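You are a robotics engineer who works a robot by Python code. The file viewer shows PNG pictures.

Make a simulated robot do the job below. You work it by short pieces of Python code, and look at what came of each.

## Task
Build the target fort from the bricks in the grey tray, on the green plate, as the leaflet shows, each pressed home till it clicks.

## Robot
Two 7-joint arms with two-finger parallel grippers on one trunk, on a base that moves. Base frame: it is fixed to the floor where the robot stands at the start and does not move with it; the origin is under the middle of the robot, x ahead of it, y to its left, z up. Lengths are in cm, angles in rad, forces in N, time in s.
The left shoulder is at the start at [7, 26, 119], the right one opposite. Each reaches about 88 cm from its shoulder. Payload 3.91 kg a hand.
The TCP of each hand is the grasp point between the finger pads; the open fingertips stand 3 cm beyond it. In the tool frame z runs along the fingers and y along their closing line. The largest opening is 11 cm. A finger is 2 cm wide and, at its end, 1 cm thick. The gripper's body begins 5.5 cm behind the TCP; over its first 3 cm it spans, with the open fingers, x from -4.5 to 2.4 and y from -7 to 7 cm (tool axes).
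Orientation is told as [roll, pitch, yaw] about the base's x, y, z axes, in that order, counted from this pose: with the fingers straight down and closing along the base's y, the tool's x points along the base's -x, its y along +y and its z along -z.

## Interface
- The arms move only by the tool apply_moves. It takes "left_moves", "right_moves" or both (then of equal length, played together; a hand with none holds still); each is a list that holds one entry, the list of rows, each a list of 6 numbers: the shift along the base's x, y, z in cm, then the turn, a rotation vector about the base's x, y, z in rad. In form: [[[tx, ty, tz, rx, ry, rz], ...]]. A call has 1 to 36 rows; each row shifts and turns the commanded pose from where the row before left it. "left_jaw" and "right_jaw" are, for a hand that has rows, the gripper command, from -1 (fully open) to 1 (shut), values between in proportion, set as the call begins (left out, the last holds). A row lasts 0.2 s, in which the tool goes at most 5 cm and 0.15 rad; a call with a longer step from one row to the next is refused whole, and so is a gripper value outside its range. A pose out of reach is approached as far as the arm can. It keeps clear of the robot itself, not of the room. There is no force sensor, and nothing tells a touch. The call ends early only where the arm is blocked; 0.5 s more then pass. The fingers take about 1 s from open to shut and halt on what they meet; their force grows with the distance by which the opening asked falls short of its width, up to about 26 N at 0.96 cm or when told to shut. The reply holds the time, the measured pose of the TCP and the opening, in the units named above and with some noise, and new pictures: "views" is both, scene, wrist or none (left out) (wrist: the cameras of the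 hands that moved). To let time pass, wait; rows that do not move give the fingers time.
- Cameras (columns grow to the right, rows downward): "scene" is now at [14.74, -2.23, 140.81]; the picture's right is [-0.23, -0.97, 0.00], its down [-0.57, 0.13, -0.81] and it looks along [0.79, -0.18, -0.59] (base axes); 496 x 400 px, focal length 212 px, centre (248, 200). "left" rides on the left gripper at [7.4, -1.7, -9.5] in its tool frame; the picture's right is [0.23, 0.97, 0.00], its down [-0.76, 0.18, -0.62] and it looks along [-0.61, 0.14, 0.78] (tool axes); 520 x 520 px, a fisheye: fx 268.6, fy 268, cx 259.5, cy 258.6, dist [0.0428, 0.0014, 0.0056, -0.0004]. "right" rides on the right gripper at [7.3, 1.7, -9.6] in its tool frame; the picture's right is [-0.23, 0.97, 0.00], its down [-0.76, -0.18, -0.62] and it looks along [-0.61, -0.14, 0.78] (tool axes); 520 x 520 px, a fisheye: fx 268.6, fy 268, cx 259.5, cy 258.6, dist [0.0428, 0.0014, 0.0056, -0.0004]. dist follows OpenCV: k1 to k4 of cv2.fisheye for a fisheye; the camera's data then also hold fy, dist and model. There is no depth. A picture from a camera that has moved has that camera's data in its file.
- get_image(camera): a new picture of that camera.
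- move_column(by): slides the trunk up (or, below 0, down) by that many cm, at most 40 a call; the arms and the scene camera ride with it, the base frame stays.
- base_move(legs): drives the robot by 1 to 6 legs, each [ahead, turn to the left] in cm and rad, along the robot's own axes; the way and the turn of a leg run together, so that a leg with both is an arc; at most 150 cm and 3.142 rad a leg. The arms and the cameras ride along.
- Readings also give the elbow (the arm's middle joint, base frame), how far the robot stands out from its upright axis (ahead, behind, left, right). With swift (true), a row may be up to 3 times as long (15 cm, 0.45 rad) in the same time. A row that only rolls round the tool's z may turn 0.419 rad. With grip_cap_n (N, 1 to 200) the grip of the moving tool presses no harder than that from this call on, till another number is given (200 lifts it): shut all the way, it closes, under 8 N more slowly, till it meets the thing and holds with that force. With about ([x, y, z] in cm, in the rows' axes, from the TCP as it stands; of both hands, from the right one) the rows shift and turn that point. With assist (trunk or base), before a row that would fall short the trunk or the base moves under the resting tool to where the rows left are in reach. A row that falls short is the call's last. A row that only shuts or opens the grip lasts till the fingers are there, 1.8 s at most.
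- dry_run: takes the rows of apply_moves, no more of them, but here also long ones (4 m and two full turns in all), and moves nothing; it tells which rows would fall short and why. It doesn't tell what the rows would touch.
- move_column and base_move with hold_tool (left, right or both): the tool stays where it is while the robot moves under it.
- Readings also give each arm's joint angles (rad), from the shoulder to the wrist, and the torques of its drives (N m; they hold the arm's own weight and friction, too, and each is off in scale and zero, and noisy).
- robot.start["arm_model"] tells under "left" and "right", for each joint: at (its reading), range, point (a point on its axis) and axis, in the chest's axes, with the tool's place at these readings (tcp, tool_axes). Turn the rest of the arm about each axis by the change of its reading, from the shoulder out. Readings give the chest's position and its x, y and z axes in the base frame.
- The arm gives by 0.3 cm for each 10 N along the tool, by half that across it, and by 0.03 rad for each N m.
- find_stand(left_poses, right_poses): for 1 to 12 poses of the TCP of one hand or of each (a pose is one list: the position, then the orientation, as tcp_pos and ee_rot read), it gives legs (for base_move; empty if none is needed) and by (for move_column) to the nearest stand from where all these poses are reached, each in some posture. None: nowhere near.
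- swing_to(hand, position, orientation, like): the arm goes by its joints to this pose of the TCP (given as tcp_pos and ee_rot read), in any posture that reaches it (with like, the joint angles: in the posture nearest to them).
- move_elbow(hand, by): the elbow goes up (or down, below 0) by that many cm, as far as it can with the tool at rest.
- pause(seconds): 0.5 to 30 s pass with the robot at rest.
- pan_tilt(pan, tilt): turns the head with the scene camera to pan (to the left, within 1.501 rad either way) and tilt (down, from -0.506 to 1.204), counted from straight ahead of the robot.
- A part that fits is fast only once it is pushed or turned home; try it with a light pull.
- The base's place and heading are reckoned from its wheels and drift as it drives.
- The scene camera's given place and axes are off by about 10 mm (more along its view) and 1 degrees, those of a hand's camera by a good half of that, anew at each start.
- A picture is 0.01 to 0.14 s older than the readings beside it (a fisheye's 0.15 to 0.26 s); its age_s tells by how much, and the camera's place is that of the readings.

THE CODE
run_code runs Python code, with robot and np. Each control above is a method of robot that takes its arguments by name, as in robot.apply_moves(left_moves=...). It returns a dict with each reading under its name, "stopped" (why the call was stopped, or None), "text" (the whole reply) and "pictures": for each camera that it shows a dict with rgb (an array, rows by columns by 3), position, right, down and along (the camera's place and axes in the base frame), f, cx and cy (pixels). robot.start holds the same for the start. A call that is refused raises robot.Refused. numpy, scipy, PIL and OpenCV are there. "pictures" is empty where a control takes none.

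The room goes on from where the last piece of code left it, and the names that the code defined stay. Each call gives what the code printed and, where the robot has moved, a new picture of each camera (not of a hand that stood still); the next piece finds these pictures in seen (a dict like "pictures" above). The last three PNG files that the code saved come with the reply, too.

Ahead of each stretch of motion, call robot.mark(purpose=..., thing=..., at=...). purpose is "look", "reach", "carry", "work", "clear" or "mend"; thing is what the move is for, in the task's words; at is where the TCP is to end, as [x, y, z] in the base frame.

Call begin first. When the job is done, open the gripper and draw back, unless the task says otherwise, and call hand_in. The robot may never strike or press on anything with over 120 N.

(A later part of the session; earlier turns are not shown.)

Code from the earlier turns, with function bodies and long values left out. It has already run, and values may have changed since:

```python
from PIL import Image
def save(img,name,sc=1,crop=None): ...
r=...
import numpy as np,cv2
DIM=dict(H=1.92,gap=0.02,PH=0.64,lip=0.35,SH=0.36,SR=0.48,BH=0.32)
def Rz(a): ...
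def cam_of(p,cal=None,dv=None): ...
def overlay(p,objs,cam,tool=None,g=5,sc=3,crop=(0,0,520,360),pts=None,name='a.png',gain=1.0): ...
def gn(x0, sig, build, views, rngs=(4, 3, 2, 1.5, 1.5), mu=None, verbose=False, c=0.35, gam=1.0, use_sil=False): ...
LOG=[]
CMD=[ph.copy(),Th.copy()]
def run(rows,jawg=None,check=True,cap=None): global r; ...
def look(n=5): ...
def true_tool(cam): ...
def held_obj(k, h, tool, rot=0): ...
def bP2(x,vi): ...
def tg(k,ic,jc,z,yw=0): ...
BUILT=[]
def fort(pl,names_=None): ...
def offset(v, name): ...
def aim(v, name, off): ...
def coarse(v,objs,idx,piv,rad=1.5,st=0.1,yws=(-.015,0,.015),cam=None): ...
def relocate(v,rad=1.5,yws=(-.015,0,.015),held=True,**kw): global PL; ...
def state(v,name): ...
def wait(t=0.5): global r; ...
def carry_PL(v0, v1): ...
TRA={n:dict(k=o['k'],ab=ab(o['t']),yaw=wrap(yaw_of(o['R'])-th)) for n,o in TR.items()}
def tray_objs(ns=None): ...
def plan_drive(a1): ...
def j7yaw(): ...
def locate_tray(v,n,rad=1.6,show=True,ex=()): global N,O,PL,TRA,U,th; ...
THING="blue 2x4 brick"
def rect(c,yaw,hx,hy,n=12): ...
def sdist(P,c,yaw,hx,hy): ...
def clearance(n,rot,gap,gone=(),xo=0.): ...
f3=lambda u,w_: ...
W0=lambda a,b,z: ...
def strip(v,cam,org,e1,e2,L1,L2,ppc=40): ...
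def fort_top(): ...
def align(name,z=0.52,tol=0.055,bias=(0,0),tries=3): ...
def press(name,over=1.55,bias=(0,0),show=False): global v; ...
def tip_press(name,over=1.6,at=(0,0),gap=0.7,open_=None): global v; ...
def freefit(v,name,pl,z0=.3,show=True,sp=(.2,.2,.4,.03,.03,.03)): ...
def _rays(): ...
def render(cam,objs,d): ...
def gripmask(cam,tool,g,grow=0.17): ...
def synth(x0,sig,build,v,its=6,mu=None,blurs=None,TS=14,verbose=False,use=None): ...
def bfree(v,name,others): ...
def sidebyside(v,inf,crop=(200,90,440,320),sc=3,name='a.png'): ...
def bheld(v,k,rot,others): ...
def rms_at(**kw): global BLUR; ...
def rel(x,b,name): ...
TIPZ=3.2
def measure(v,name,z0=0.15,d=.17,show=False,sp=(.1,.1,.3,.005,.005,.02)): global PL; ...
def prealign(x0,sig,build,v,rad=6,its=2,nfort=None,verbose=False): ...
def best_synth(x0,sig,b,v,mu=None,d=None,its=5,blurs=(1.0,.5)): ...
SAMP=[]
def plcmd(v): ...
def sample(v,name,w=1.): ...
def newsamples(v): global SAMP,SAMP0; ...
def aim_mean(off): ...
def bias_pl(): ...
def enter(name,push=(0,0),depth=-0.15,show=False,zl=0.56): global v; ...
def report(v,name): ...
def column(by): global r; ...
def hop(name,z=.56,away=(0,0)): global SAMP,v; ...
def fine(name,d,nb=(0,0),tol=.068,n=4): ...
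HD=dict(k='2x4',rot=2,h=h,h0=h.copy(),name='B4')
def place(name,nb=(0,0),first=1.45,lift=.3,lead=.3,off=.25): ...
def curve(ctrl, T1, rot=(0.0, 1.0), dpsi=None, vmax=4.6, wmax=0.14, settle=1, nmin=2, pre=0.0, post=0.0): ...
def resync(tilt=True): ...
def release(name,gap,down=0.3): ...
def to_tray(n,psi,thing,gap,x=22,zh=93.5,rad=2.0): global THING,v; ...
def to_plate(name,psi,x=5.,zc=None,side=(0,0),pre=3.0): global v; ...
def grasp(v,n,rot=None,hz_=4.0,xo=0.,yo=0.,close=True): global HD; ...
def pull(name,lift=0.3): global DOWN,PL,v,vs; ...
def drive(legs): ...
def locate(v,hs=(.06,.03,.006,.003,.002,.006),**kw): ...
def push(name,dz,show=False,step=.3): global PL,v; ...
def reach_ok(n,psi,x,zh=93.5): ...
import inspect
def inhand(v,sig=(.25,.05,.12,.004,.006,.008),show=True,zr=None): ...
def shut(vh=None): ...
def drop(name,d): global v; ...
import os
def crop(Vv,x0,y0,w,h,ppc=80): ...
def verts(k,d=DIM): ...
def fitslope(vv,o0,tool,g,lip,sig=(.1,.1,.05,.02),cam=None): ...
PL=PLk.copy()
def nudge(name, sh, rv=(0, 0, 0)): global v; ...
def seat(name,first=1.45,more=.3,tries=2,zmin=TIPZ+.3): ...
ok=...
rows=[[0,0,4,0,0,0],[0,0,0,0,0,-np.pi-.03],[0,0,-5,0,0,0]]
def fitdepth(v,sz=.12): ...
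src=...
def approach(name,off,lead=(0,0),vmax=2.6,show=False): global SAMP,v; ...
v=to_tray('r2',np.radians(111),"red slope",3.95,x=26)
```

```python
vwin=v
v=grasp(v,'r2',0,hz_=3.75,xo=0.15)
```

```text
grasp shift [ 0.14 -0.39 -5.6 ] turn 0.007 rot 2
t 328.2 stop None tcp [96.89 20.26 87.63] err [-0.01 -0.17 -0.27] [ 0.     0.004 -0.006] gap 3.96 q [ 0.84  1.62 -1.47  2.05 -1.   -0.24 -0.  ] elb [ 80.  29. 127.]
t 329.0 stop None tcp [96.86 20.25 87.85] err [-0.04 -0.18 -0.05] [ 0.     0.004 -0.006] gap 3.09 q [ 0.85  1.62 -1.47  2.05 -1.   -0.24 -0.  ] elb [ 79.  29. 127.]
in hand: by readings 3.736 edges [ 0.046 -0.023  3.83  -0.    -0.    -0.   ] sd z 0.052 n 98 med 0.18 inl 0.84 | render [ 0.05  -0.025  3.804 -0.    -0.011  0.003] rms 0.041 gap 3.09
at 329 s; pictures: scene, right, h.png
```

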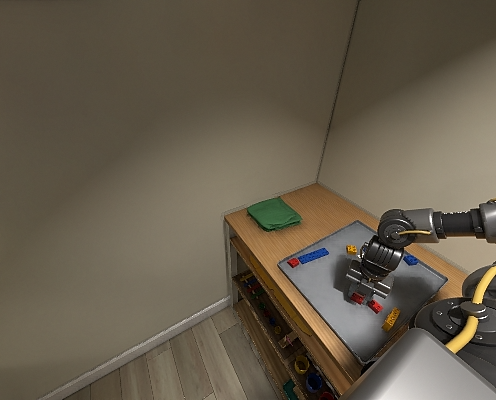

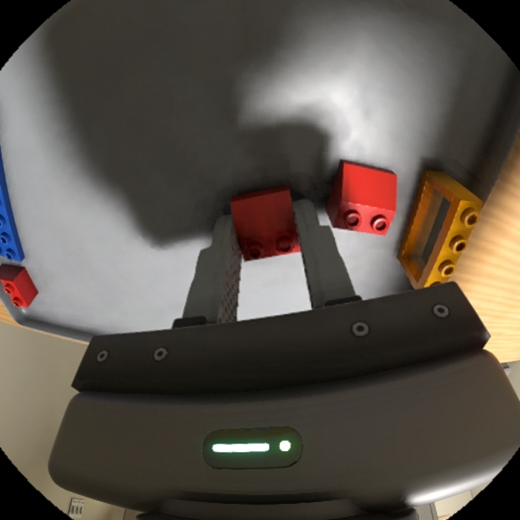

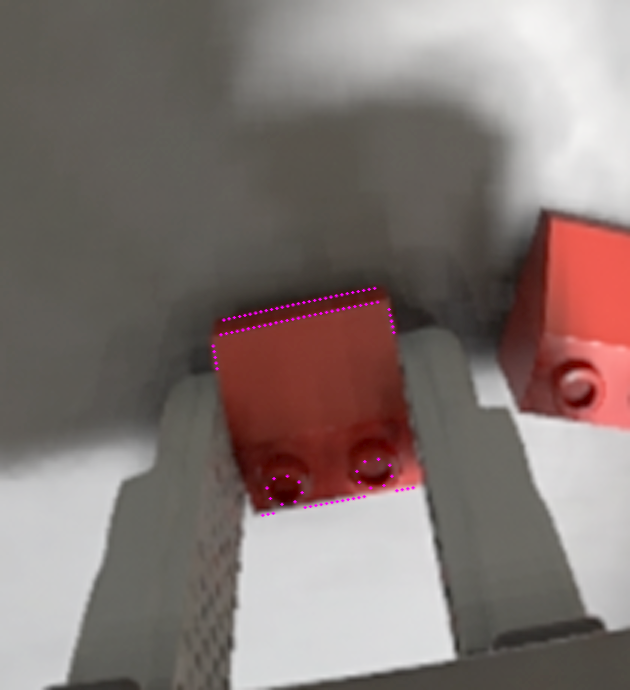

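```python
v=to_plate('rR',-np.pi/2)
```

```text
t 335.2 stop None tcp [75.79 38.12 96.58] err [-0.16 -0.03  0.02] [ 0.003 -0.005  0.005] gap 3.08 q [ 1.23  2.18 -1.77  1.69 -1.07  0.14  2.76] elb [ 60.  24. 134.]
drive t 339.1 None base [  3.321 -34.161   0.005] tcp [ 9.07 38.66 96.62] err [0.24 0.32 0.06] [-0.002  0.001  0.008]
t 339.6 tcp [ 9.01 38.66 96.63] err [0.19 0.28 0.07]
coarse [0.1 0.2] 0.015 score 0.86 next 0.59
  locate: plate [13.11 40.01 84.41] -0.092 tilt [ 0.002 -0.   ] held [ 0.072 -0.038  3.789  0.    -0.011  0.003] studs 24 0.27 rms 0.0568 step 0.002
  grip depth [ 0.049 -0.038  3.827  0.    -0.01   0.002]
  offset [-0.492  0.668  4.51 ] yaw 0.0108 tilt [-0.0005 -0.0115] | cmd-true z -0.03 torq [-4.59, 8.36, 6.49, -0.87, -0.16, -0.09, 0.02]
at 340 s; pictures: scene, right, left, o.png
```

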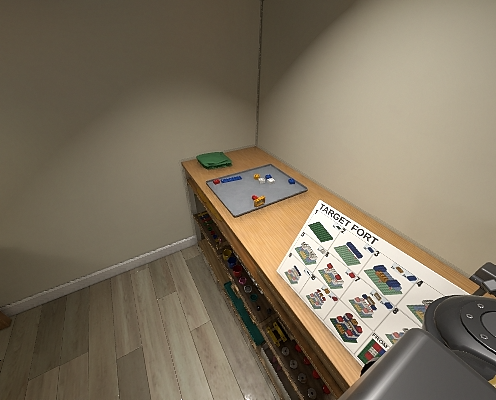

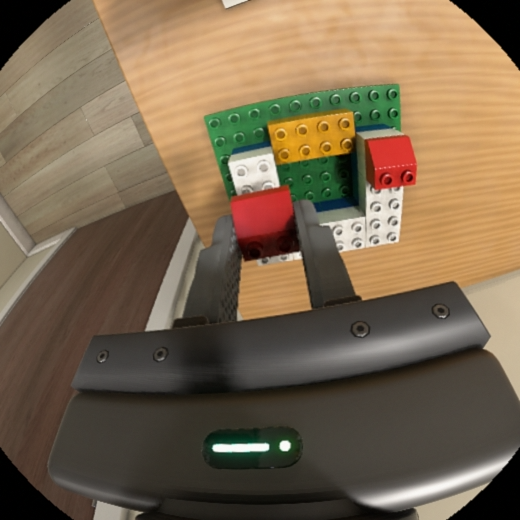

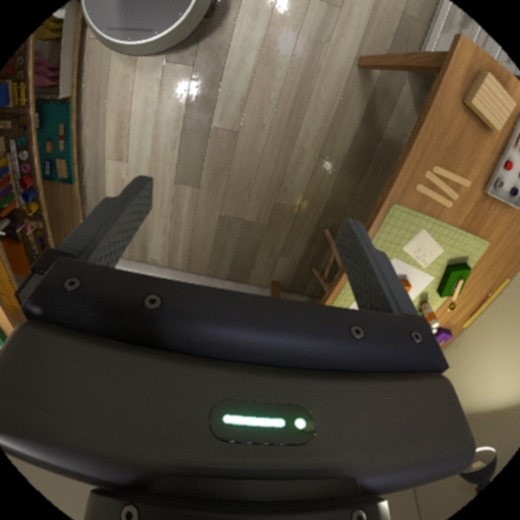

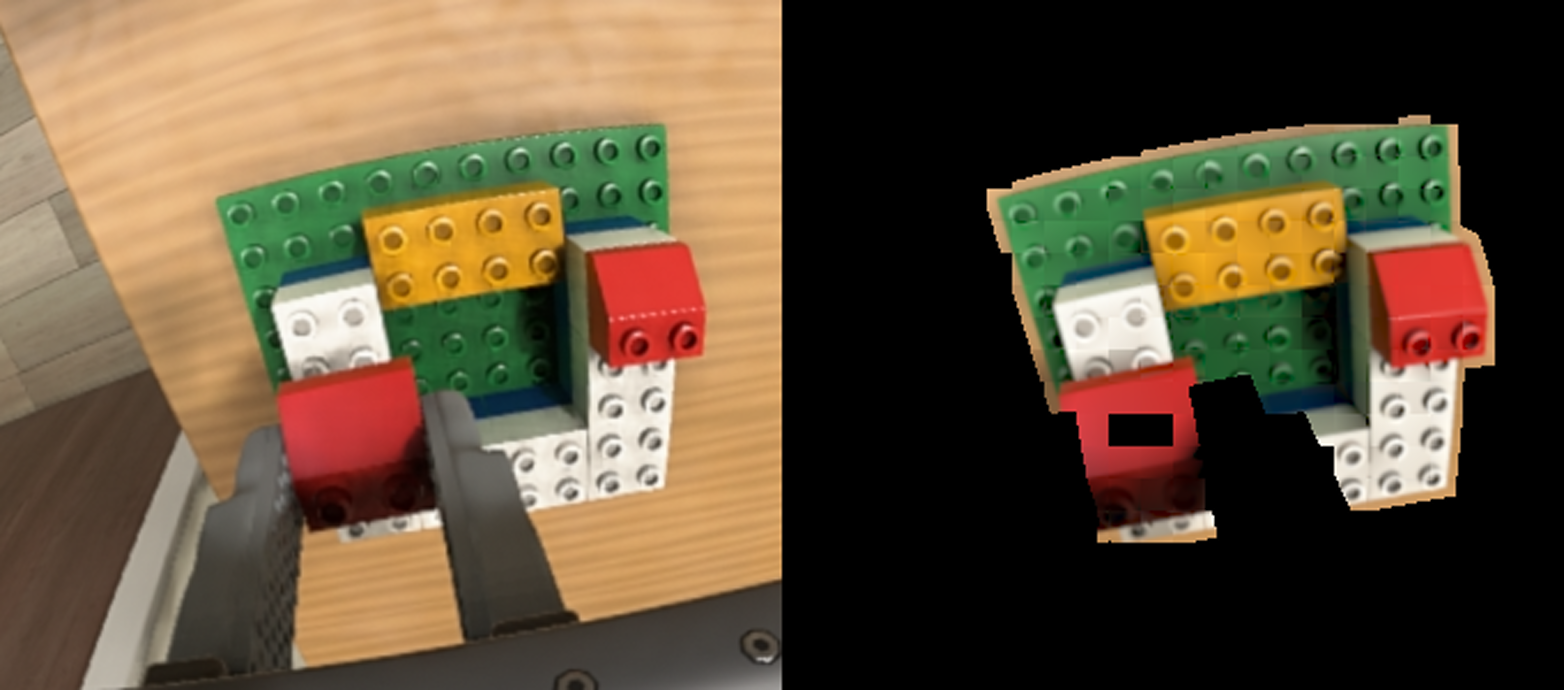

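```python
def enter(name,nb=(0,0),lead=.3,off=.25,tol=.058):
    nb=np.array(nb,float)
    d=approach(name,np.r_[-off*nb,.75 if nb.any() else .65],lead=-lead*nb)
    assert np.abs(d[:2]).max()<.6 and .42<d[2]<1.1,d
    d,ok=fine(name,d,nb,tol=tol)
    if not ok: print('not aligned');return d,False
    return drop(name,d)
d,ok=enter('rR');print(ok)
```

```text
samples [([0.492, -0.668, -4.51], -0.0108)]
t 340.8 stop None tcp [ 8.48 37.95 92.71] err [-0.07 -0.01  0.04] [-0.     0.001  0.008] gap 3.08 q [ 1.29  2.15 -1.92  1.68 -0.98  0.09  2.78] elb [ -7.  25. 132.]
  locate: plate [13.08 39.92 84.54] -0.091 tilt [0.    0.002] held [ 0.036 -0.027  3.829 -0.001 -0.011  0.001] studs 26 0.20 rms 0.0590 step 0.000
  grip depth [ 0.015 -0.031  3.87  -0.001 -0.011  0.002]
  samples [([0.499, -0.702, -4.467], -0.0112)]
  samples [([0.499, -0.702, -4.467], -0.0112), ([0.56, -0.641, -4.393], -0.0128)]
  >> rR: off [-0.069 -0.026  0.533] yaw 0.0019 tilt [-0.002 -0.011] | give 0.06 J2 7.1 | grip z 3.870
t 341.5 stop None tcp [ 8.47 37.97 92.7 ] err [-0.02  0.    0.03] [-0.     0.001  0.01 ] gap 3.08 q [ 1.29  2.15 -1.92  1.68 -0.98  0.09  2.78] elb [ -7.  25. 132.]
  locate: plate [13.11 39.97 84.46] -0.091 tilt [0.    0.002] held [ 0.016 -0.032  3.871 -0.001 -0.011  0.001] studs 24 0.22 rms 0.0580 step 0.001
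  samples [([0.499, -0.702, -4.467], -0.0112), ([0.56, -0.641, -4.393], -0.0128), ([0.57, -0.612, -4.448], -0.0149)]
  >> rR: off [-0.03  -0.049  0.591] yaw 0.0027 tilt [-0.001 -0.011] | give 0.04 J2 7.2 | grip z 3.871
column t 342.3 None chest 127.97 -> 127.39 [-78.4, 15.6] tcp [ 8.44 37.92 92.28] err [-0.08  0.02  0.23]
  locate: plate [13.11 40.04 84.54] -0.09 tilt [-0.001  0.   ] held [ 0.001 -0.033  3.872 -0.002 -0.012  0.007] studs 26 0.23 rms 0.0591 step 0.001
  >> rR: off [-0.049 -0.031  0.222] yaw -0.0040 tilt [ 0.001 -0.017] | give 0.31 J2 5.7 | grip z 3.872
True
at 342 s; pictures: scene, right, left
```

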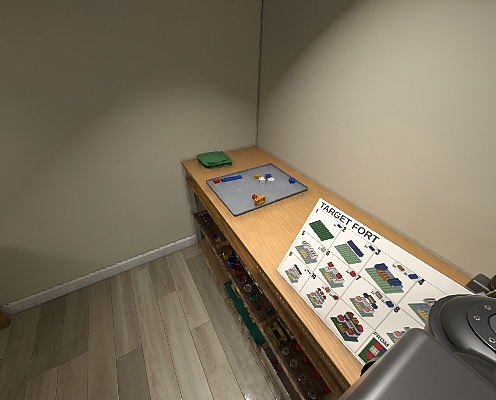

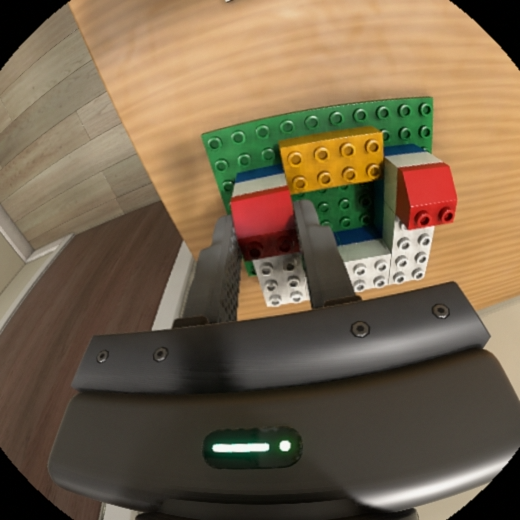

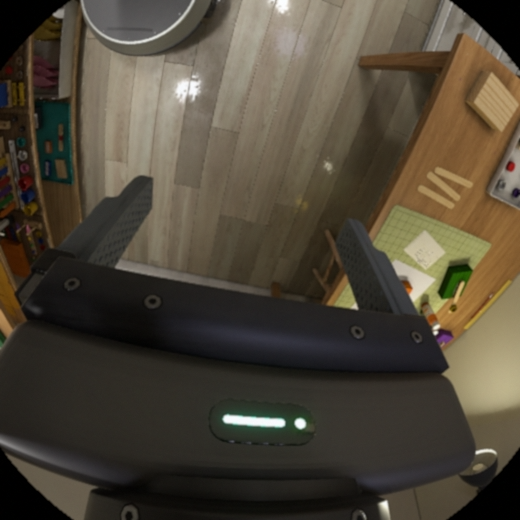

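```python
ok=seat('rR',.95,tries=0);print(ok)
if ok: ok=pull('rR');print(ok)
save(np.hstack([q['rgb'][150:270,205:325] for q in LOG[-3:]]),'a.png',4.3)
```

```text
t 343.6 stop None tcp [ 8.42 37.89 92.24] err [-0.11  0.04  1.14] [-0.008 -0.007  0.009] gap 3.09 q [ 1.3   2.15 -1.92  1.68 -0.98  0.08  2.78] elb [ -7.  25. 131.]
  locate: plate [13.01 39.92 84.35] -0.091 tilt [-0.     0.002] held [-0.014 -0.031  3.853 -0.002 -0.019  0.002] studs 26 0.25 rms 0.0594 step 0.001
  >> rR: off [-0.055 -0.022  0.219] yaw -0.0010 tilt [ 0.002 -0.029] | give 1.13 J2 2.6 | grip z 3.853
False
at 344 s; pictures: scene, a.png
```

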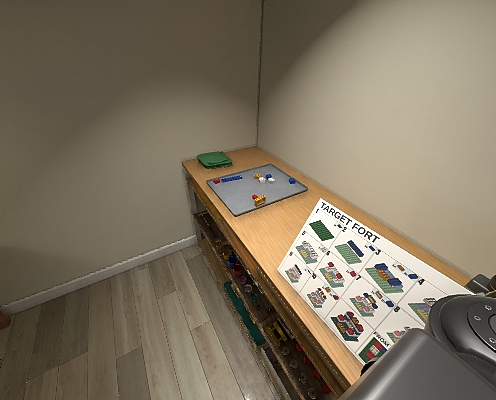

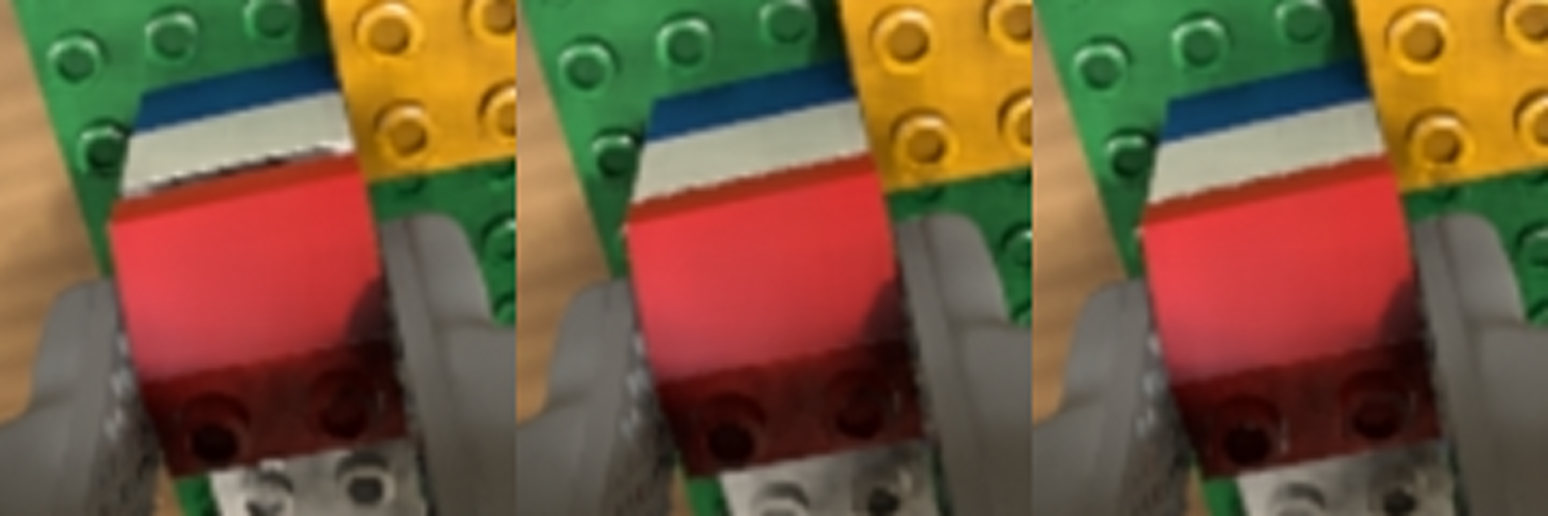

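```python
robot.mark(purpose="mend",thing=THING,at=[float(x) for x in CMD[0]+[0,0,1.3]])
Sv=[]
for q in LOG[-4:-2]:
    qq=dict(q);PLk=PL.copy();PL=q['PL'].copy();HD['h']=np.array([.09,-.03,3.73,0,-.011,.002]);HD['h0']=HD['h'].copy();qq=locate(qq,quiet=True);Sv.append(qq);print(HD['h'].round(3),offset(qq,'rR')[0]-bias_pl());PL=PLk
HD['h']=np.array([.065,-.03,3.715,0,-.018,.002]);HD['h0']=HD['h'].copy();v=locate(v);report(v,'rR')
newsamples(Sv[0])
for qq in Sv: sample(qq,'rR',.7)
p,T=aim_mean(bias_pl()+[0,0,.58]);dl=p-CMD[0];print(dl, Rz(PL[3]).T@dl)
rows=[[0,0,float(dl[2]/2),0,0,0]]*2+[[float(dl[0]),float(dl[1]),0,0,0,0]]
run(rows+[[0.]*6]*2,check=False)
v=locate(look(),hs=(.06,.03,.006,.003,.008,.006));HD['h0']=HD['h'].copy();sample(v,'rR');d=report(v,'rR')
```

```text
[ 0.086 -0.017  3.736 -0.001 -0.012  0.001] [-0.0826 -0.0977  0.6657]
[ 0.086 -0.016  3.736 -0.001 -0.012  0.001] [-0.0453 -0.1186  0.7242]
  locate: plate [13.01 39.92 84.35] -0.091 tilt [-0.     0.002] held [ 0.058 -0.015  3.723 -0.001 -0.019 -0.   ] studs 26 0.25 rms 0.0597 step 0.001
  >> rR: off [-0.071 -0.094  0.347] yaw 0.0008 tilt [ 0.001 -0.029] | give 1.13 J2 2.6 | grip z 3.723
  samples [([0.051, 0.034, -0.644], -0.0037)]
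  samples [([0.051, 0.034, -0.644], -0.0037), ([0.061, 0.061, -0.699], -0.005)]
[ 0.0022 -0.0875  1.4416] [0.0415 0.0771 1.4416]
t 344.9 stop None tcp [ 8.4  38.07 92.56] err [-0.02 -0.03  0.02] [-0.001 -0.     0.012] gap 3.08 q [ 1.29  2.15 -1.9   1.69 -0.99  0.09  2.77] elb [ -7.  25. 132.]
  locate: plate [13.15 39.99 84.43] -0.092 tilt [-0.002  0.001] held [ 0.051 -0.014  3.722  0.    -0.028 -0.003] studs 26 0.22 rms 0.0574 step 0.000
  samples [([0.051, 0.034, -0.644], -0.0037), ([0.061, 0.061, -0.699], -0.005), ([0.072, 0.039, -0.671], -0.0082)]
  >> rR: off [-0.015  0.009  0.58 ] yaw 0.0068 tilt [-0.003 -0.028] | give 0.01 J2 6.7 | grip z 3.722
at 345 s; pictures: scene, left
```

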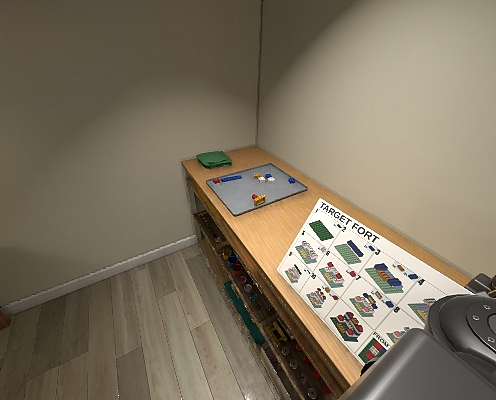

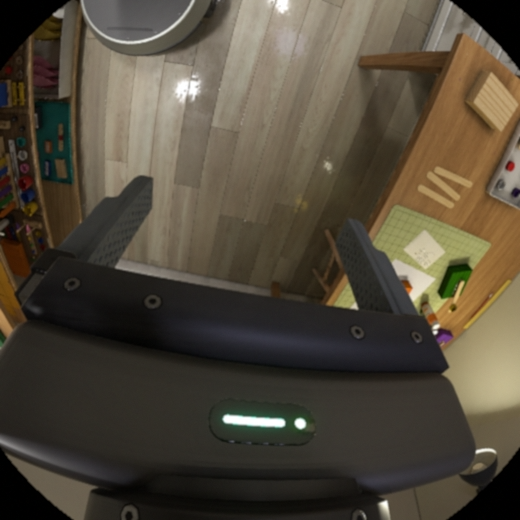

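```python
d,ok=drop('rR',d);print(ok,'tool over seat',v['tool'][0][2]-PL[2]-3.84)
```

```text
column t 345.6 None chest 127.43 -> 126.84 [-77.8, 16.2] tcp [ 8.33 38.08 92.25] err [-0.08 -0.08  0.32]
  locate: plate [13.08 39.94 84.45] -0.09 tilt [0.002 0.003] held [ 0.043 -0.017  3.728 -0.001 -0.028 -0.001] studs 25 0.25 rms 0.0595 step 0.001
  >> rR: off [-0.01   0.025  0.328] yaw 0.0040 tilt [-0.    -0.033] | give 0.35 J2 5.3 | grip z 3.728
True tool over seat 4.021556909239639
at 346 s; pictures: scene, left
```

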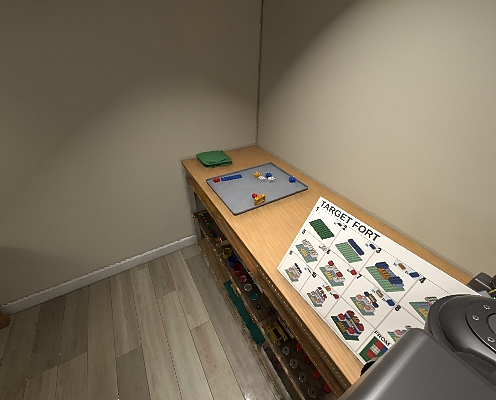

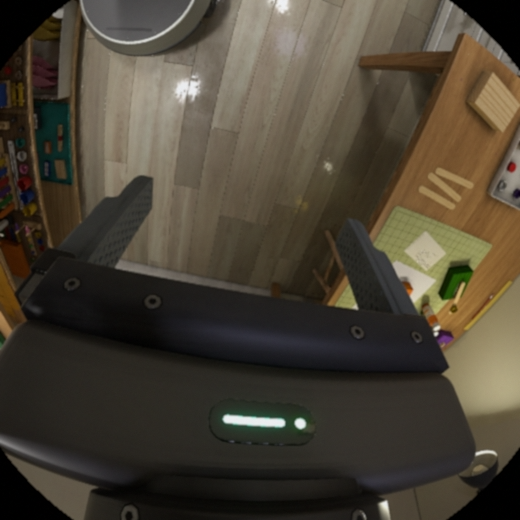

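```python
d=push('rR',1.1);print('tool over seat',v['tool'][0][2]-PL[2]-3.84)
save(np.hstack([q['rgb'][150:270,205:325] for q in LOG[-3:]]),'a.png',4.3)
```

```text
t 346.9 stop None tcp [ 8.46 37.96 91.92] err [-0.04  0.09  1.09] [-0.006 -0.003  0.006] gap 3.08 q [ 1.29  2.15 -1.91  1.68 -0.98  0.09  2.77] elb [ -7.  25. 131.]
  locate: plate [12.94 39.86 84.34] -0.093 tilt [0.    0.003] held [-0.021 -0.031  3.809 -0.001 -0.03  -0.002] studs 26 0.24 rms 0.0615 step 0.001
  >> rR: off [-0.003  0.166 -0.184] yaw 0.0062 tilt [-0.002 -0.037] | give 1.01 J2 2.2 | grip z 3.809
tool over seat 3.5904657166062073
at 347 s; pictures: scene, right, a.png
```

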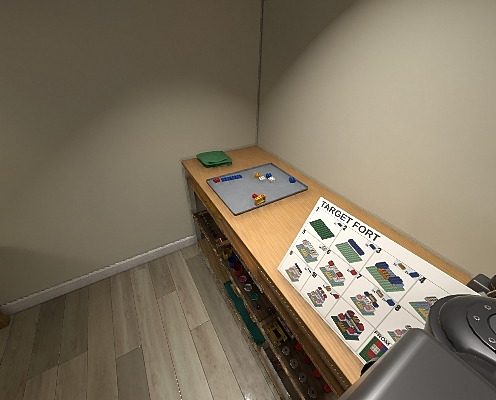

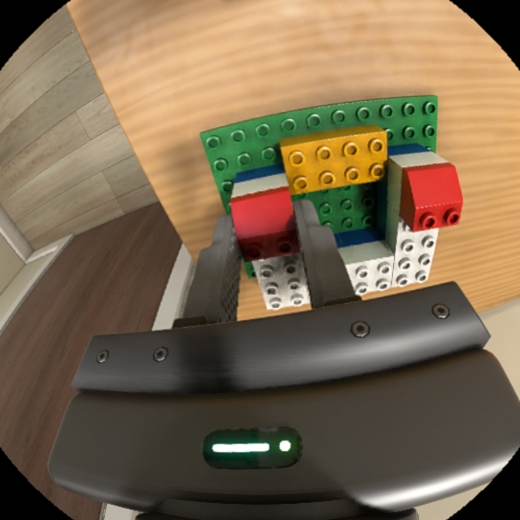

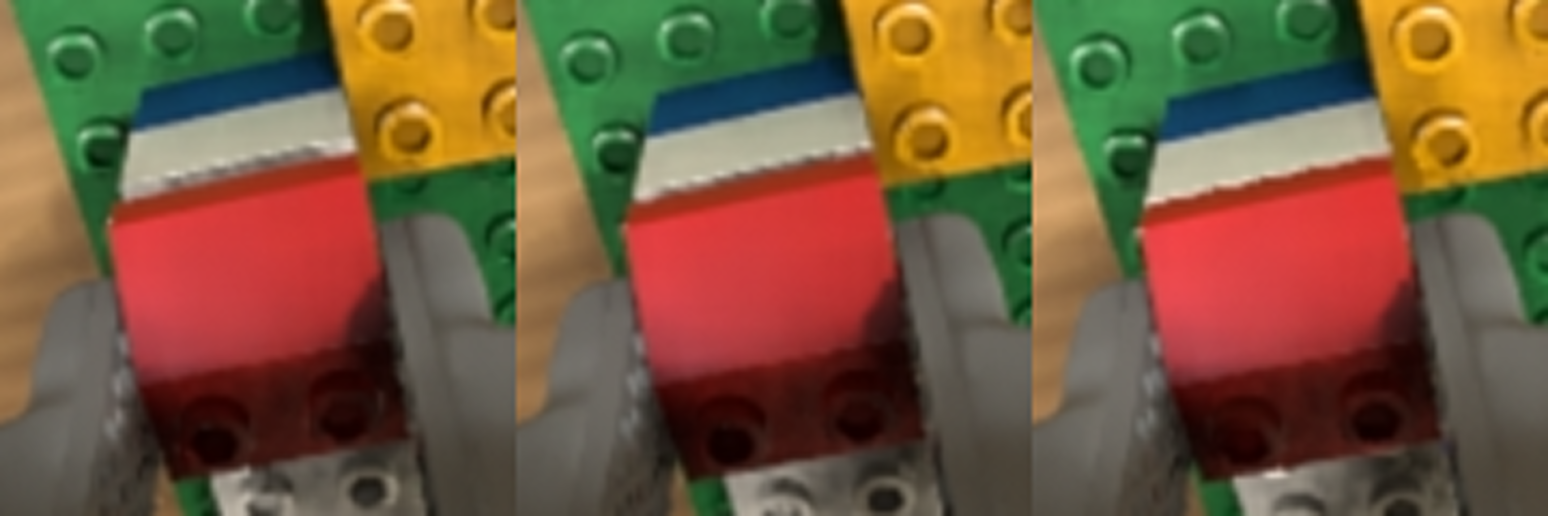

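```python
HD['h']=np.array([.085,-.02,3.63,0,-.015,0.]);HD['h0']=HD['h'].copy();v=locate(v,hs=(.06,.03,.006,.003,.01,.006));HD['h0']=HD['h'].copy();report(v,'rR')
ok=pull('rR');print(ok)
vseat=v
save(np.hstack([q['rgb'][150:270,205:325] for q in LOG[-2:]]),'a.png',5)
```

```text
locate: plate [12.94 39.86 84.34] -0.093 tilt [0.    0.003] held [ 0.059 -0.012  3.637  0.    -0.043 -0.004] studs 27 0.24 rms 0.0620 step 0.002
  >> rR: off [-0.021  0.085 -0.012] yaw 0.0082 tilt [-0.002 -0.049] | give 1.01 J2 2.2 | grip z 3.637
t 348.0 stop None tcp [ 8.52 38.2  92.08] err [ 0.15 -0.07 -0.06] [0.    0.004 0.012] gap 3.08 q [ 1.28  2.15 -1.89  1.69 -1.    0.1   2.78] elb [ -7.  25. 131.]
  locate: plate [13.17 39.85 84.55] -0.092 tilt [-0.003 -0.006] held [ 0.05  -0.013  3.644 -0.001 -0.044 -0.005] studs 27 0.18 rms 0.0617 step 0.000
  >> rR: off [-0.018  0.101 -0.013] yaw 0.0087 tilt [ 0.    -0.048] | give -0.11 J2 6.7 | grip z 3.644
  pull: hand rose 0.19, piece over its seat -0.013
True
at 348 s; pictures: scene, a.png
```

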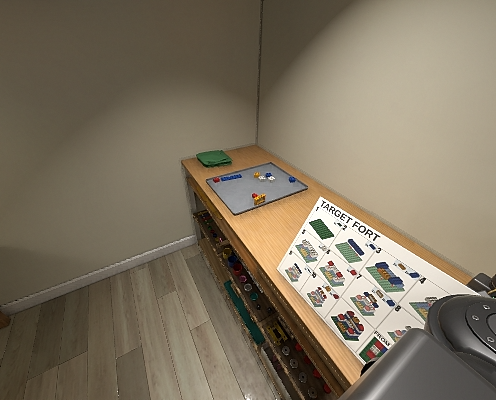

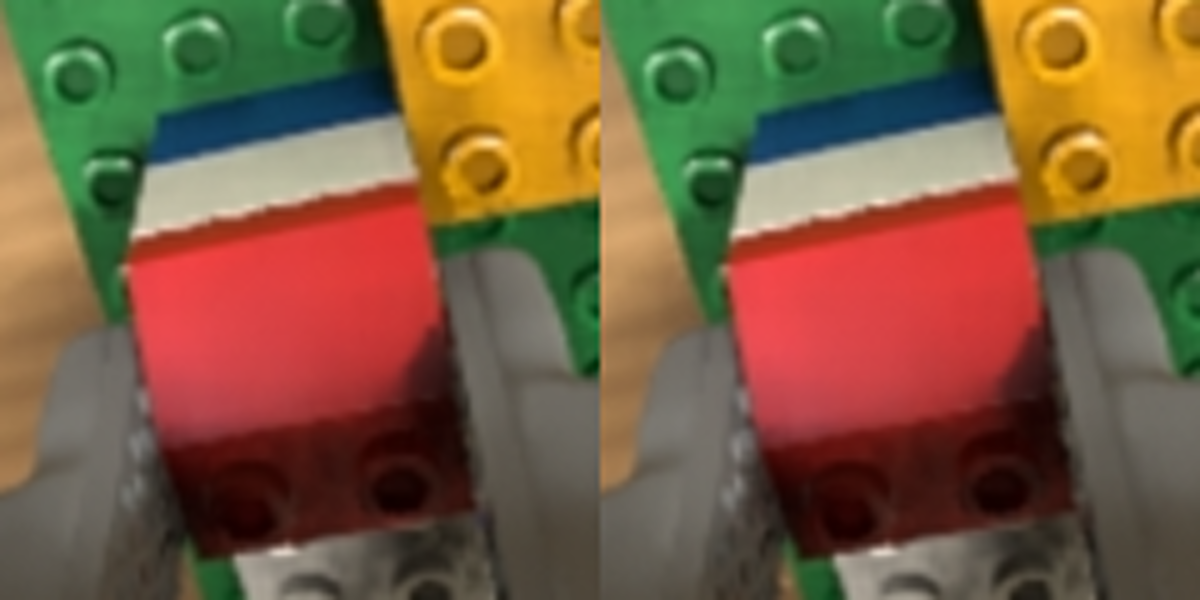

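```python
BUILT.append('rR');objs=fort(v['PL']);BUILT.pop()
overlay(v,objs,v['cam'],v['tool'],v['g']+.1,7,(215,160,315,275),name='a.png',gain=1.5)
overlay(v,objs,v['cam'],v['tool'],v['g']+.1,7,(375,135,475,250),name='b.png',gain=1.2)
a=np.hstack([np.array(Image.open('a.png')),np.array(Image.open('b.png'))]);Image.fromarray(a).save('a.png');os.remove('b.png')
```

```text
at 348 s; pictures: a.png
```

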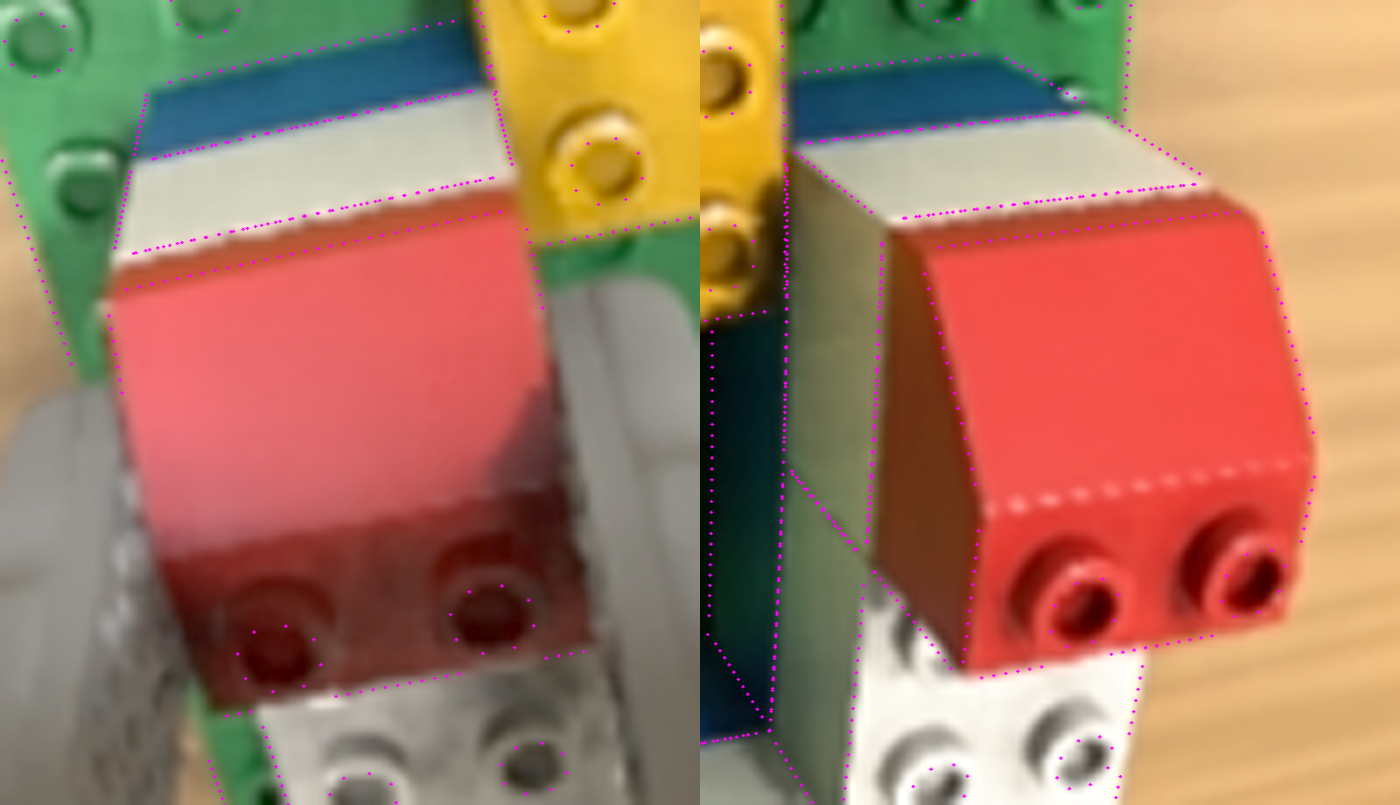

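```python
def floorz(vh,vg,verbose=True):
    # height of the tool over the tray floor, from the other pieces, in the picture after the grip
    objs=[o for o in vh['objs'] if o is not vh['obj']];piv=vh['obj']['t'];C=cam_of(vg)[0]
    idx=[i for i,o in enumerate(objs) if np.linalg.norm(o['t']-C)<32]
    def mk(vv):
        def b(x,vi):
            cam=cam_of(vv,dv=np.r_[0,0,0,x[4:6],0]);tool=true_tool(cam)
            ob=[dict(k=o['k'],t=piv+Rz(x[3])@(o['t']-piv)+x[:3],R=Rz(x[3])@o['R']) for o in objs]
            return cam,ob,idx,DIM,tool,vv['g']+.1
        return b
    b=mk(vg);x,inf=gn(np.zeros(6),[.3,.3,.15,.01,.005,.005],b,[vg],rngs=(5,4,3,2,1.5,1.5))
    cam,ob,_,_,tool,g=b(x,0);hl=tool[1].T@(piv+x[:3]-tool[0])
    x2,i2=synth(x,[.3,.3,.15,.01,.005,.005],b,vg,its=4,mu=np.zeros(6));cam,ob,_,_,tool,g=b(x2,0);hl2=tool[1].T@(piv+x2[:3]-tool[0])
    if verbose: print('floor: edges',hl.round(3),'sd %.3f n %d'%(inf['sd'][2],inf['n']),'render',hl2.round(3),'sd %.3f'%i2['sd'][2])
    return hl,hl2
ts=[q['r']['t'] for q in LOG]
for th_,tg_ in ((252.7,254.4),(276.9,279.1),(300.2,302.3),(327.0,329.0)):
    floorz(LOG[ts.index(th_)],LOG[ts.index(tg_)])
```

```text
floor: edges [-0.076 -0.082  3.886] sd 0.017 n 506 render [-0.077 -0.083  3.94 ] sd 0.006
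floor: edges [-0.263  0.017  3.757] sd 0.041 n 203 render [-0.257  0.01   3.651] sd 0.016
floor: edges [-0.126 -0.09   3.744] sd 0.021 n 374 render [-0.12  -0.082  3.736] sd 0.008
floor: edges [ 0.116 -0.004  3.745] sd 0.011 n 464 render [ 0.116 -0.012  3.753] sd 0.004
at 348 s; pictures: none, as the robot has not moved
```

```python
def inhand(v,sig=(.25,.05,.12,.004,.006,.008),show=True,zr=None,zf=None):
    cam=cam_of(v);tool=true_tool(cam)
    def b(x,vi): return cam,[held_obj(HD['k'],x,tool,HD['rot'])],[0],DIM,tool,v['g']+.1
    if zr is not None: HD['h0'][2]=zr;HD['h'][2]=zr
    if zf is not None: HD['h0'][2]=zf;HD['h'][2]=zf
    x,inf=gn(HD['h'],sig,b,[v],rngs=(5,4,3,2,1.5,1.2),mu=HD['h0'])
    z=zf if zf is not None else .5*(HD['h0'][2]+x[2]-.08)
    y=x.copy();y[0]-=.55*(z-x[2]);y[2]=z;y[3:5]=[0,-.011]
    x2,i2=synth(y,(.1,.05,.005,.003,.003,.008),b,v,its=3,mu=y);HD['h']=x2.copy();HD['h0']=np.r_[x2[:2],z,0,-.011,x2[5]]
    print('in hand: by readings',zr,'floor',zf,'edges',x.round(3),'sd z %.3f'%inf['sd'][2],'n',inf['n'],'med %.2f inl %.2f'%(inf['med'],inf['inl']),'| render',x2.round(3),'rms %.3f'%i2['rms'],'gap',v['g'])
    if show: overlay(v,b(x2,0)[1],cam,tool,v['g']+.1,3,(160,70,370,320),name='h.png',gain=1.5)
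def shut(vh):
    z1=r['right_tcp_pos'][2]
    run([[0.]*6],jawg=0,check=False);v=look()
    zr=round(float(vh['tool'][0][2]-vh['obj']['t'][2]+.5*(z1+v['read'][0][2])-vh['read'][0][2]),3)
    try: zf=round(float(floorz(vh,v)[0][2]),3)
    except Exception as e: print('no floor fit',e);zf=None
    inhand(v,zr=zr,zf=zf);return v
def fitdepth(v,sz=None):
    # only tells what a free fit would say
    h,h0,pl=HD['h'].copy(),HD['h0'].copy(),PL.copy();q=dict(v)
    for _ in range(2): q=locate(q,hs=(.1,.03,.15,.004,.004,.008),quiet=True)
    print('  free fit of the grip',HD['h'].round(3));HD['h']=h;HD['h0']=h0;PL[:]=pl;return v
for n in ('b1','b2'):
    for rot in (0,1): print(n,rot,np.degrees(TRA[n]['yaw']).round(0),[clearance(n,rot,g) for g in (3.9,4.2)])
print(reach_ok('b1',np.radians(-17),22),j7yaw())
```

```text
b1 0 -108.0 [(-0.2, 'w4'), (-0.3, 'w4')]
b1 1 -108.0 [(0.99, 'w3'), (0.84, 'w3')]
b2 0 -113.0 [(0.31, 'rim'), (0.26, 'rim')]
b2 1 -113.0 [(-0.73, 'rim'), (-0.87, 'rim')]
right hand would fall short: row 2 (row 2: joint 5, 7 at its end (1 is at the shoulder); short by 16.1 cm and 4.59 rad; another posture of the arm rea 4.612597540831998
at 348 s; pictures: scene
```

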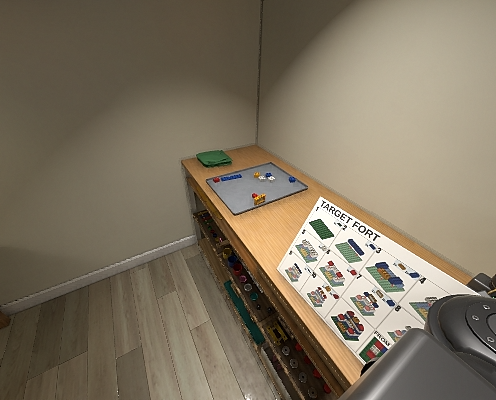

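```python
_j7yaw=j7yaw
def j7yaw():
    p=_j7yaw();e=np.pi/2-(r['right_joint angles'][6]-0.1)
    return p+2*np.pi*np.round((e-p)/(2*np.pi))
print(j7yaw(),reach_ok('b1',np.radians(-17),22))
```

```text
-1.6705877663475883 every row is in reach
at 348 s; pictures: scene
```

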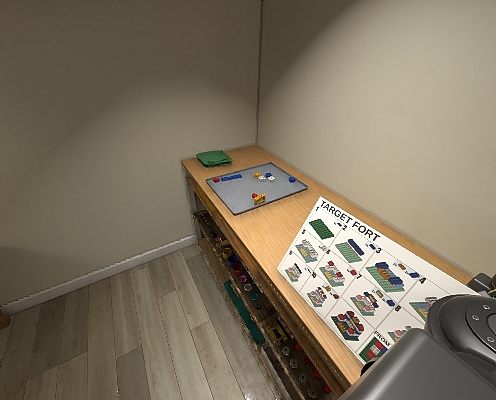

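```python
release('rR',4.2,down=DOWN)
v=to_tray('b1',np.radians(-17),"blue 2x2 brick",4.2,x=22)
print(TRA['b1'],clearance('b1',1,4.2))
```

```text
t 348.7 stop None tcp [ 8.56 38.08 91.82] err [ 0.11  0.05 -0.03] [-0.002 -0.002  0.013] gap 3.08 q [ 1.29  2.15 -1.9   1.68 -0.99  0.09  2.77] elb [ -7.  25. 131.]
t 349.4 stop None tcp [ 8.43 38.09 91.86] err [ 0.01 -0.03  0.01] [-0.    -0.001  0.013] gap 4.22 q [ 1.29  2.15 -1.9   1.68 -0.99  0.09  2.77] elb [ -7.  25. 131.]
column t 350.4 None chest 126.64 -> 128.92 [-80.0, 14.0] tcp [ 8.56 38.07 94.15] err [0.1  0.09 0.07]
t 352.9 stop None tcp [25.57 41.77 95.2 ] err [ 0.21  0.11 -0.18] [ 0.001  0.    -0.004] gap 4.22 q [ 0.98  1.77 -1.48  1.41 -1.09  0.19  1.57] elb [  8.  29. 132.]
drive t 357.7 None base [ 84.69  -34.494   0.006] tcp [106.97  41.25  95.24] err [ 0.09  0.22 -0.14] [ 0.001  0.    -0.008]
t 358.5 stop None tcp [106.12  41.33  93.35] err [-0.08 -0.06 -0.15] [ 0.001  0.    -0.007] gap 4.22 q [ 0.96  1.76 -1.55  1.4  -1.01  0.2   1.58] elb [ 89.  29. 131.]
tray: coarse 0.80/0.48 shift [ 0.773 -0.21  -0.106  0.   ] tilt [-0.0061  0.0042] own [ 0.045  0.007 -0.001] max other [0.045 0.054 0.003] n 930 med 0.18 inl 0.87 base [ 84.195 -35.107   0.006]
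{'k': '2x2', 'ab': array([106.2573,  41.3483,  84.0441]), 'yaw': np.float64(-1.8776424895365738)} (0.85, 'w3')
at 359 s; pictures: scene, right, left, o.png
```

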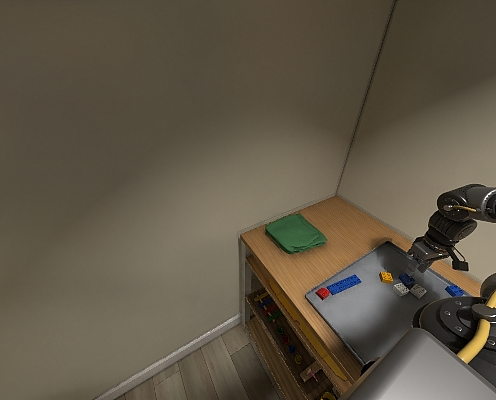

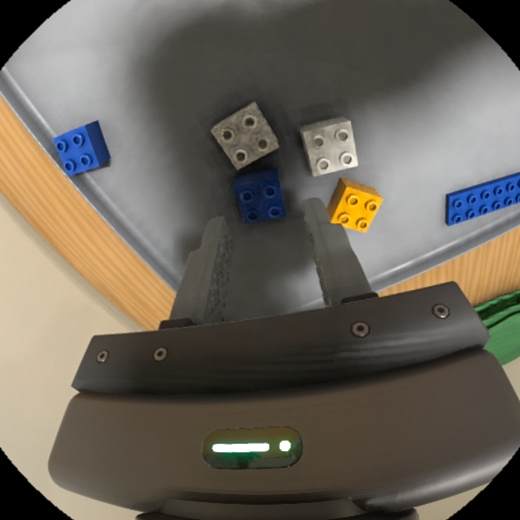

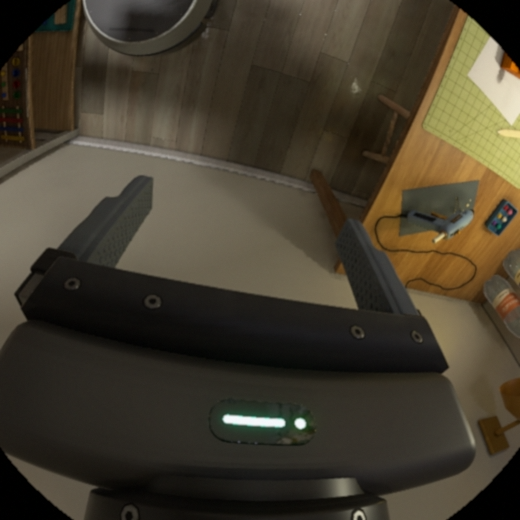

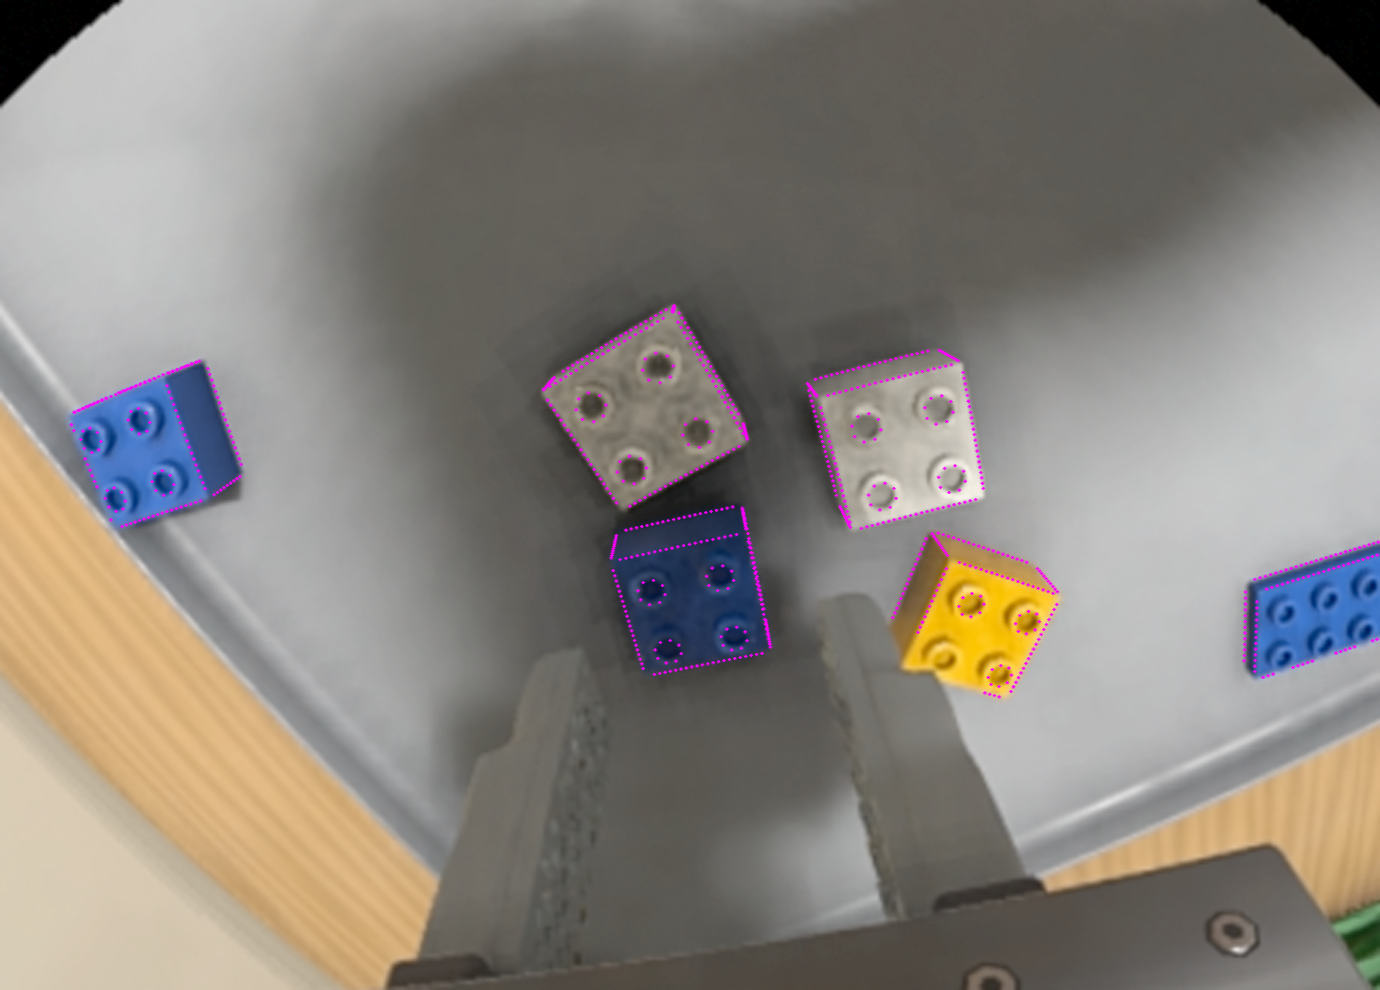

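```python
v=grasp(v,'b1',1,hz_=4.02,xo=0.05)
```

```text
grasp shift [ 0.91 -0.23 -5.31] turn -0.003 rot 3
t 359.7 stop None tcp [106.2   41.45  88.08] err [-0.08 -0.1  -0.11] [ 0.001  0.    -0.005] gap 4.22 q [ 0.9   1.66 -1.67  1.29 -0.84  0.25  1.61] elb [ 92.  28. 129.]
t 360.7 stop None tcp [106.2   41.47  88.08] err [-0.07 -0.11 -0.11] [ 0.001  0.    -0.005] gap 3.04 q [ 0.9   1.66 -1.67  1.29 -0.84  0.25  1.61] elb [ 92.  28. 129.]
floor: edges [0.014 0.063 3.92 ] sd 0.010 n 915 render [0.019 0.057 3.937] sd 0.003
in hand: by readings 4.057 floor 3.92 edges [ 0.034 -0.01   3.942 -0.    -0.     0.   ] sd z 0.065 n 108 med 0.29 inl 0.74 | render [ 0.043 -0.007  3.924 -0.    -0.013 -0.002] rms 0.039 gap 3.04
at 361 s; pictures: scene, right, h.png
```

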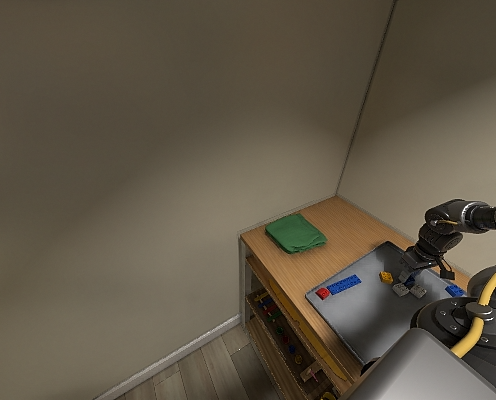

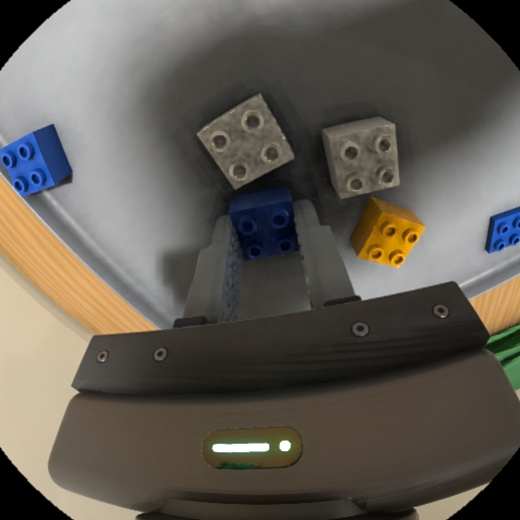

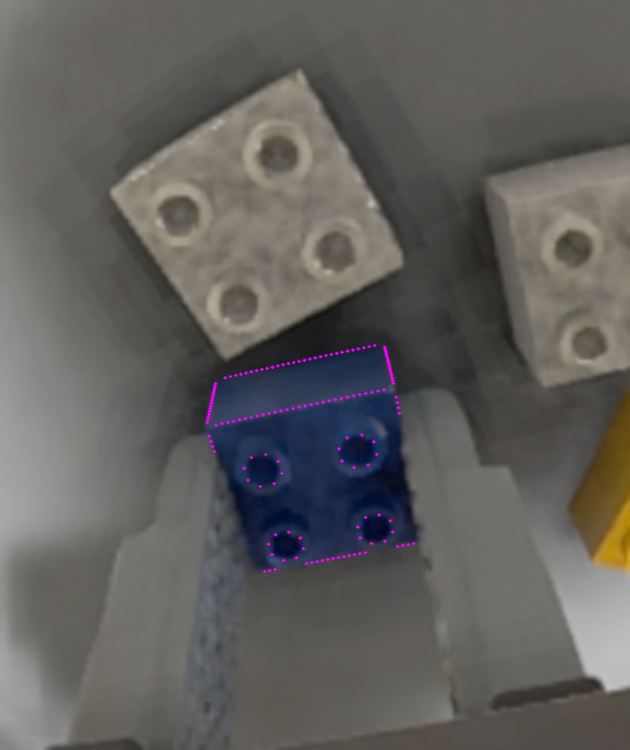

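```python
v=to_plate('bL',0.)
```

```text
t 362.6 stop None tcp [89.38 44.5  96.6 ] err [ 0.06  0.24 -0.08] [ 0.002  0.    -0.009] gap 3.04 q [ 0.96  2.02 -1.82  1.38 -0.8   0.4   1.16] elb [ 81.  26. 136.]
drive t 366.9 None base [ 12.232 -33.931   0.001] tcp [16.6  45.76 96.64] err [-0.12  0.04 -0.04] [ 0.003  0.001 -0.007]
t 367.4 tcp [16.65 45.76 96.64] err [-0.08  0.07 -0.04]
coarse [-0.5 -0.7] 0 score 0.75 next 0.56
  locate: plate [12.29 40.19 84.42] -0.094 tilt [-0.007 -0.001] held [ 0.048 -0.017  3.922  0.002 -0.01  -0.003] studs 31 0.34 rms 0.0535 step 0.000
  free fit of the grip [ 0.032 -0.022  3.955  0.004 -0.009 -0.003]
  offset [-0.055  0.361  4.388] yaw -0.0063 tilt [ 0.0097 -0.0059] | cmd-true z 0.12 torq [-2.97, 15.34, 4.38, -2.83, -0.06, -0.09, -0.01]
at 367 s; pictures: scene, right, left, o.png
```

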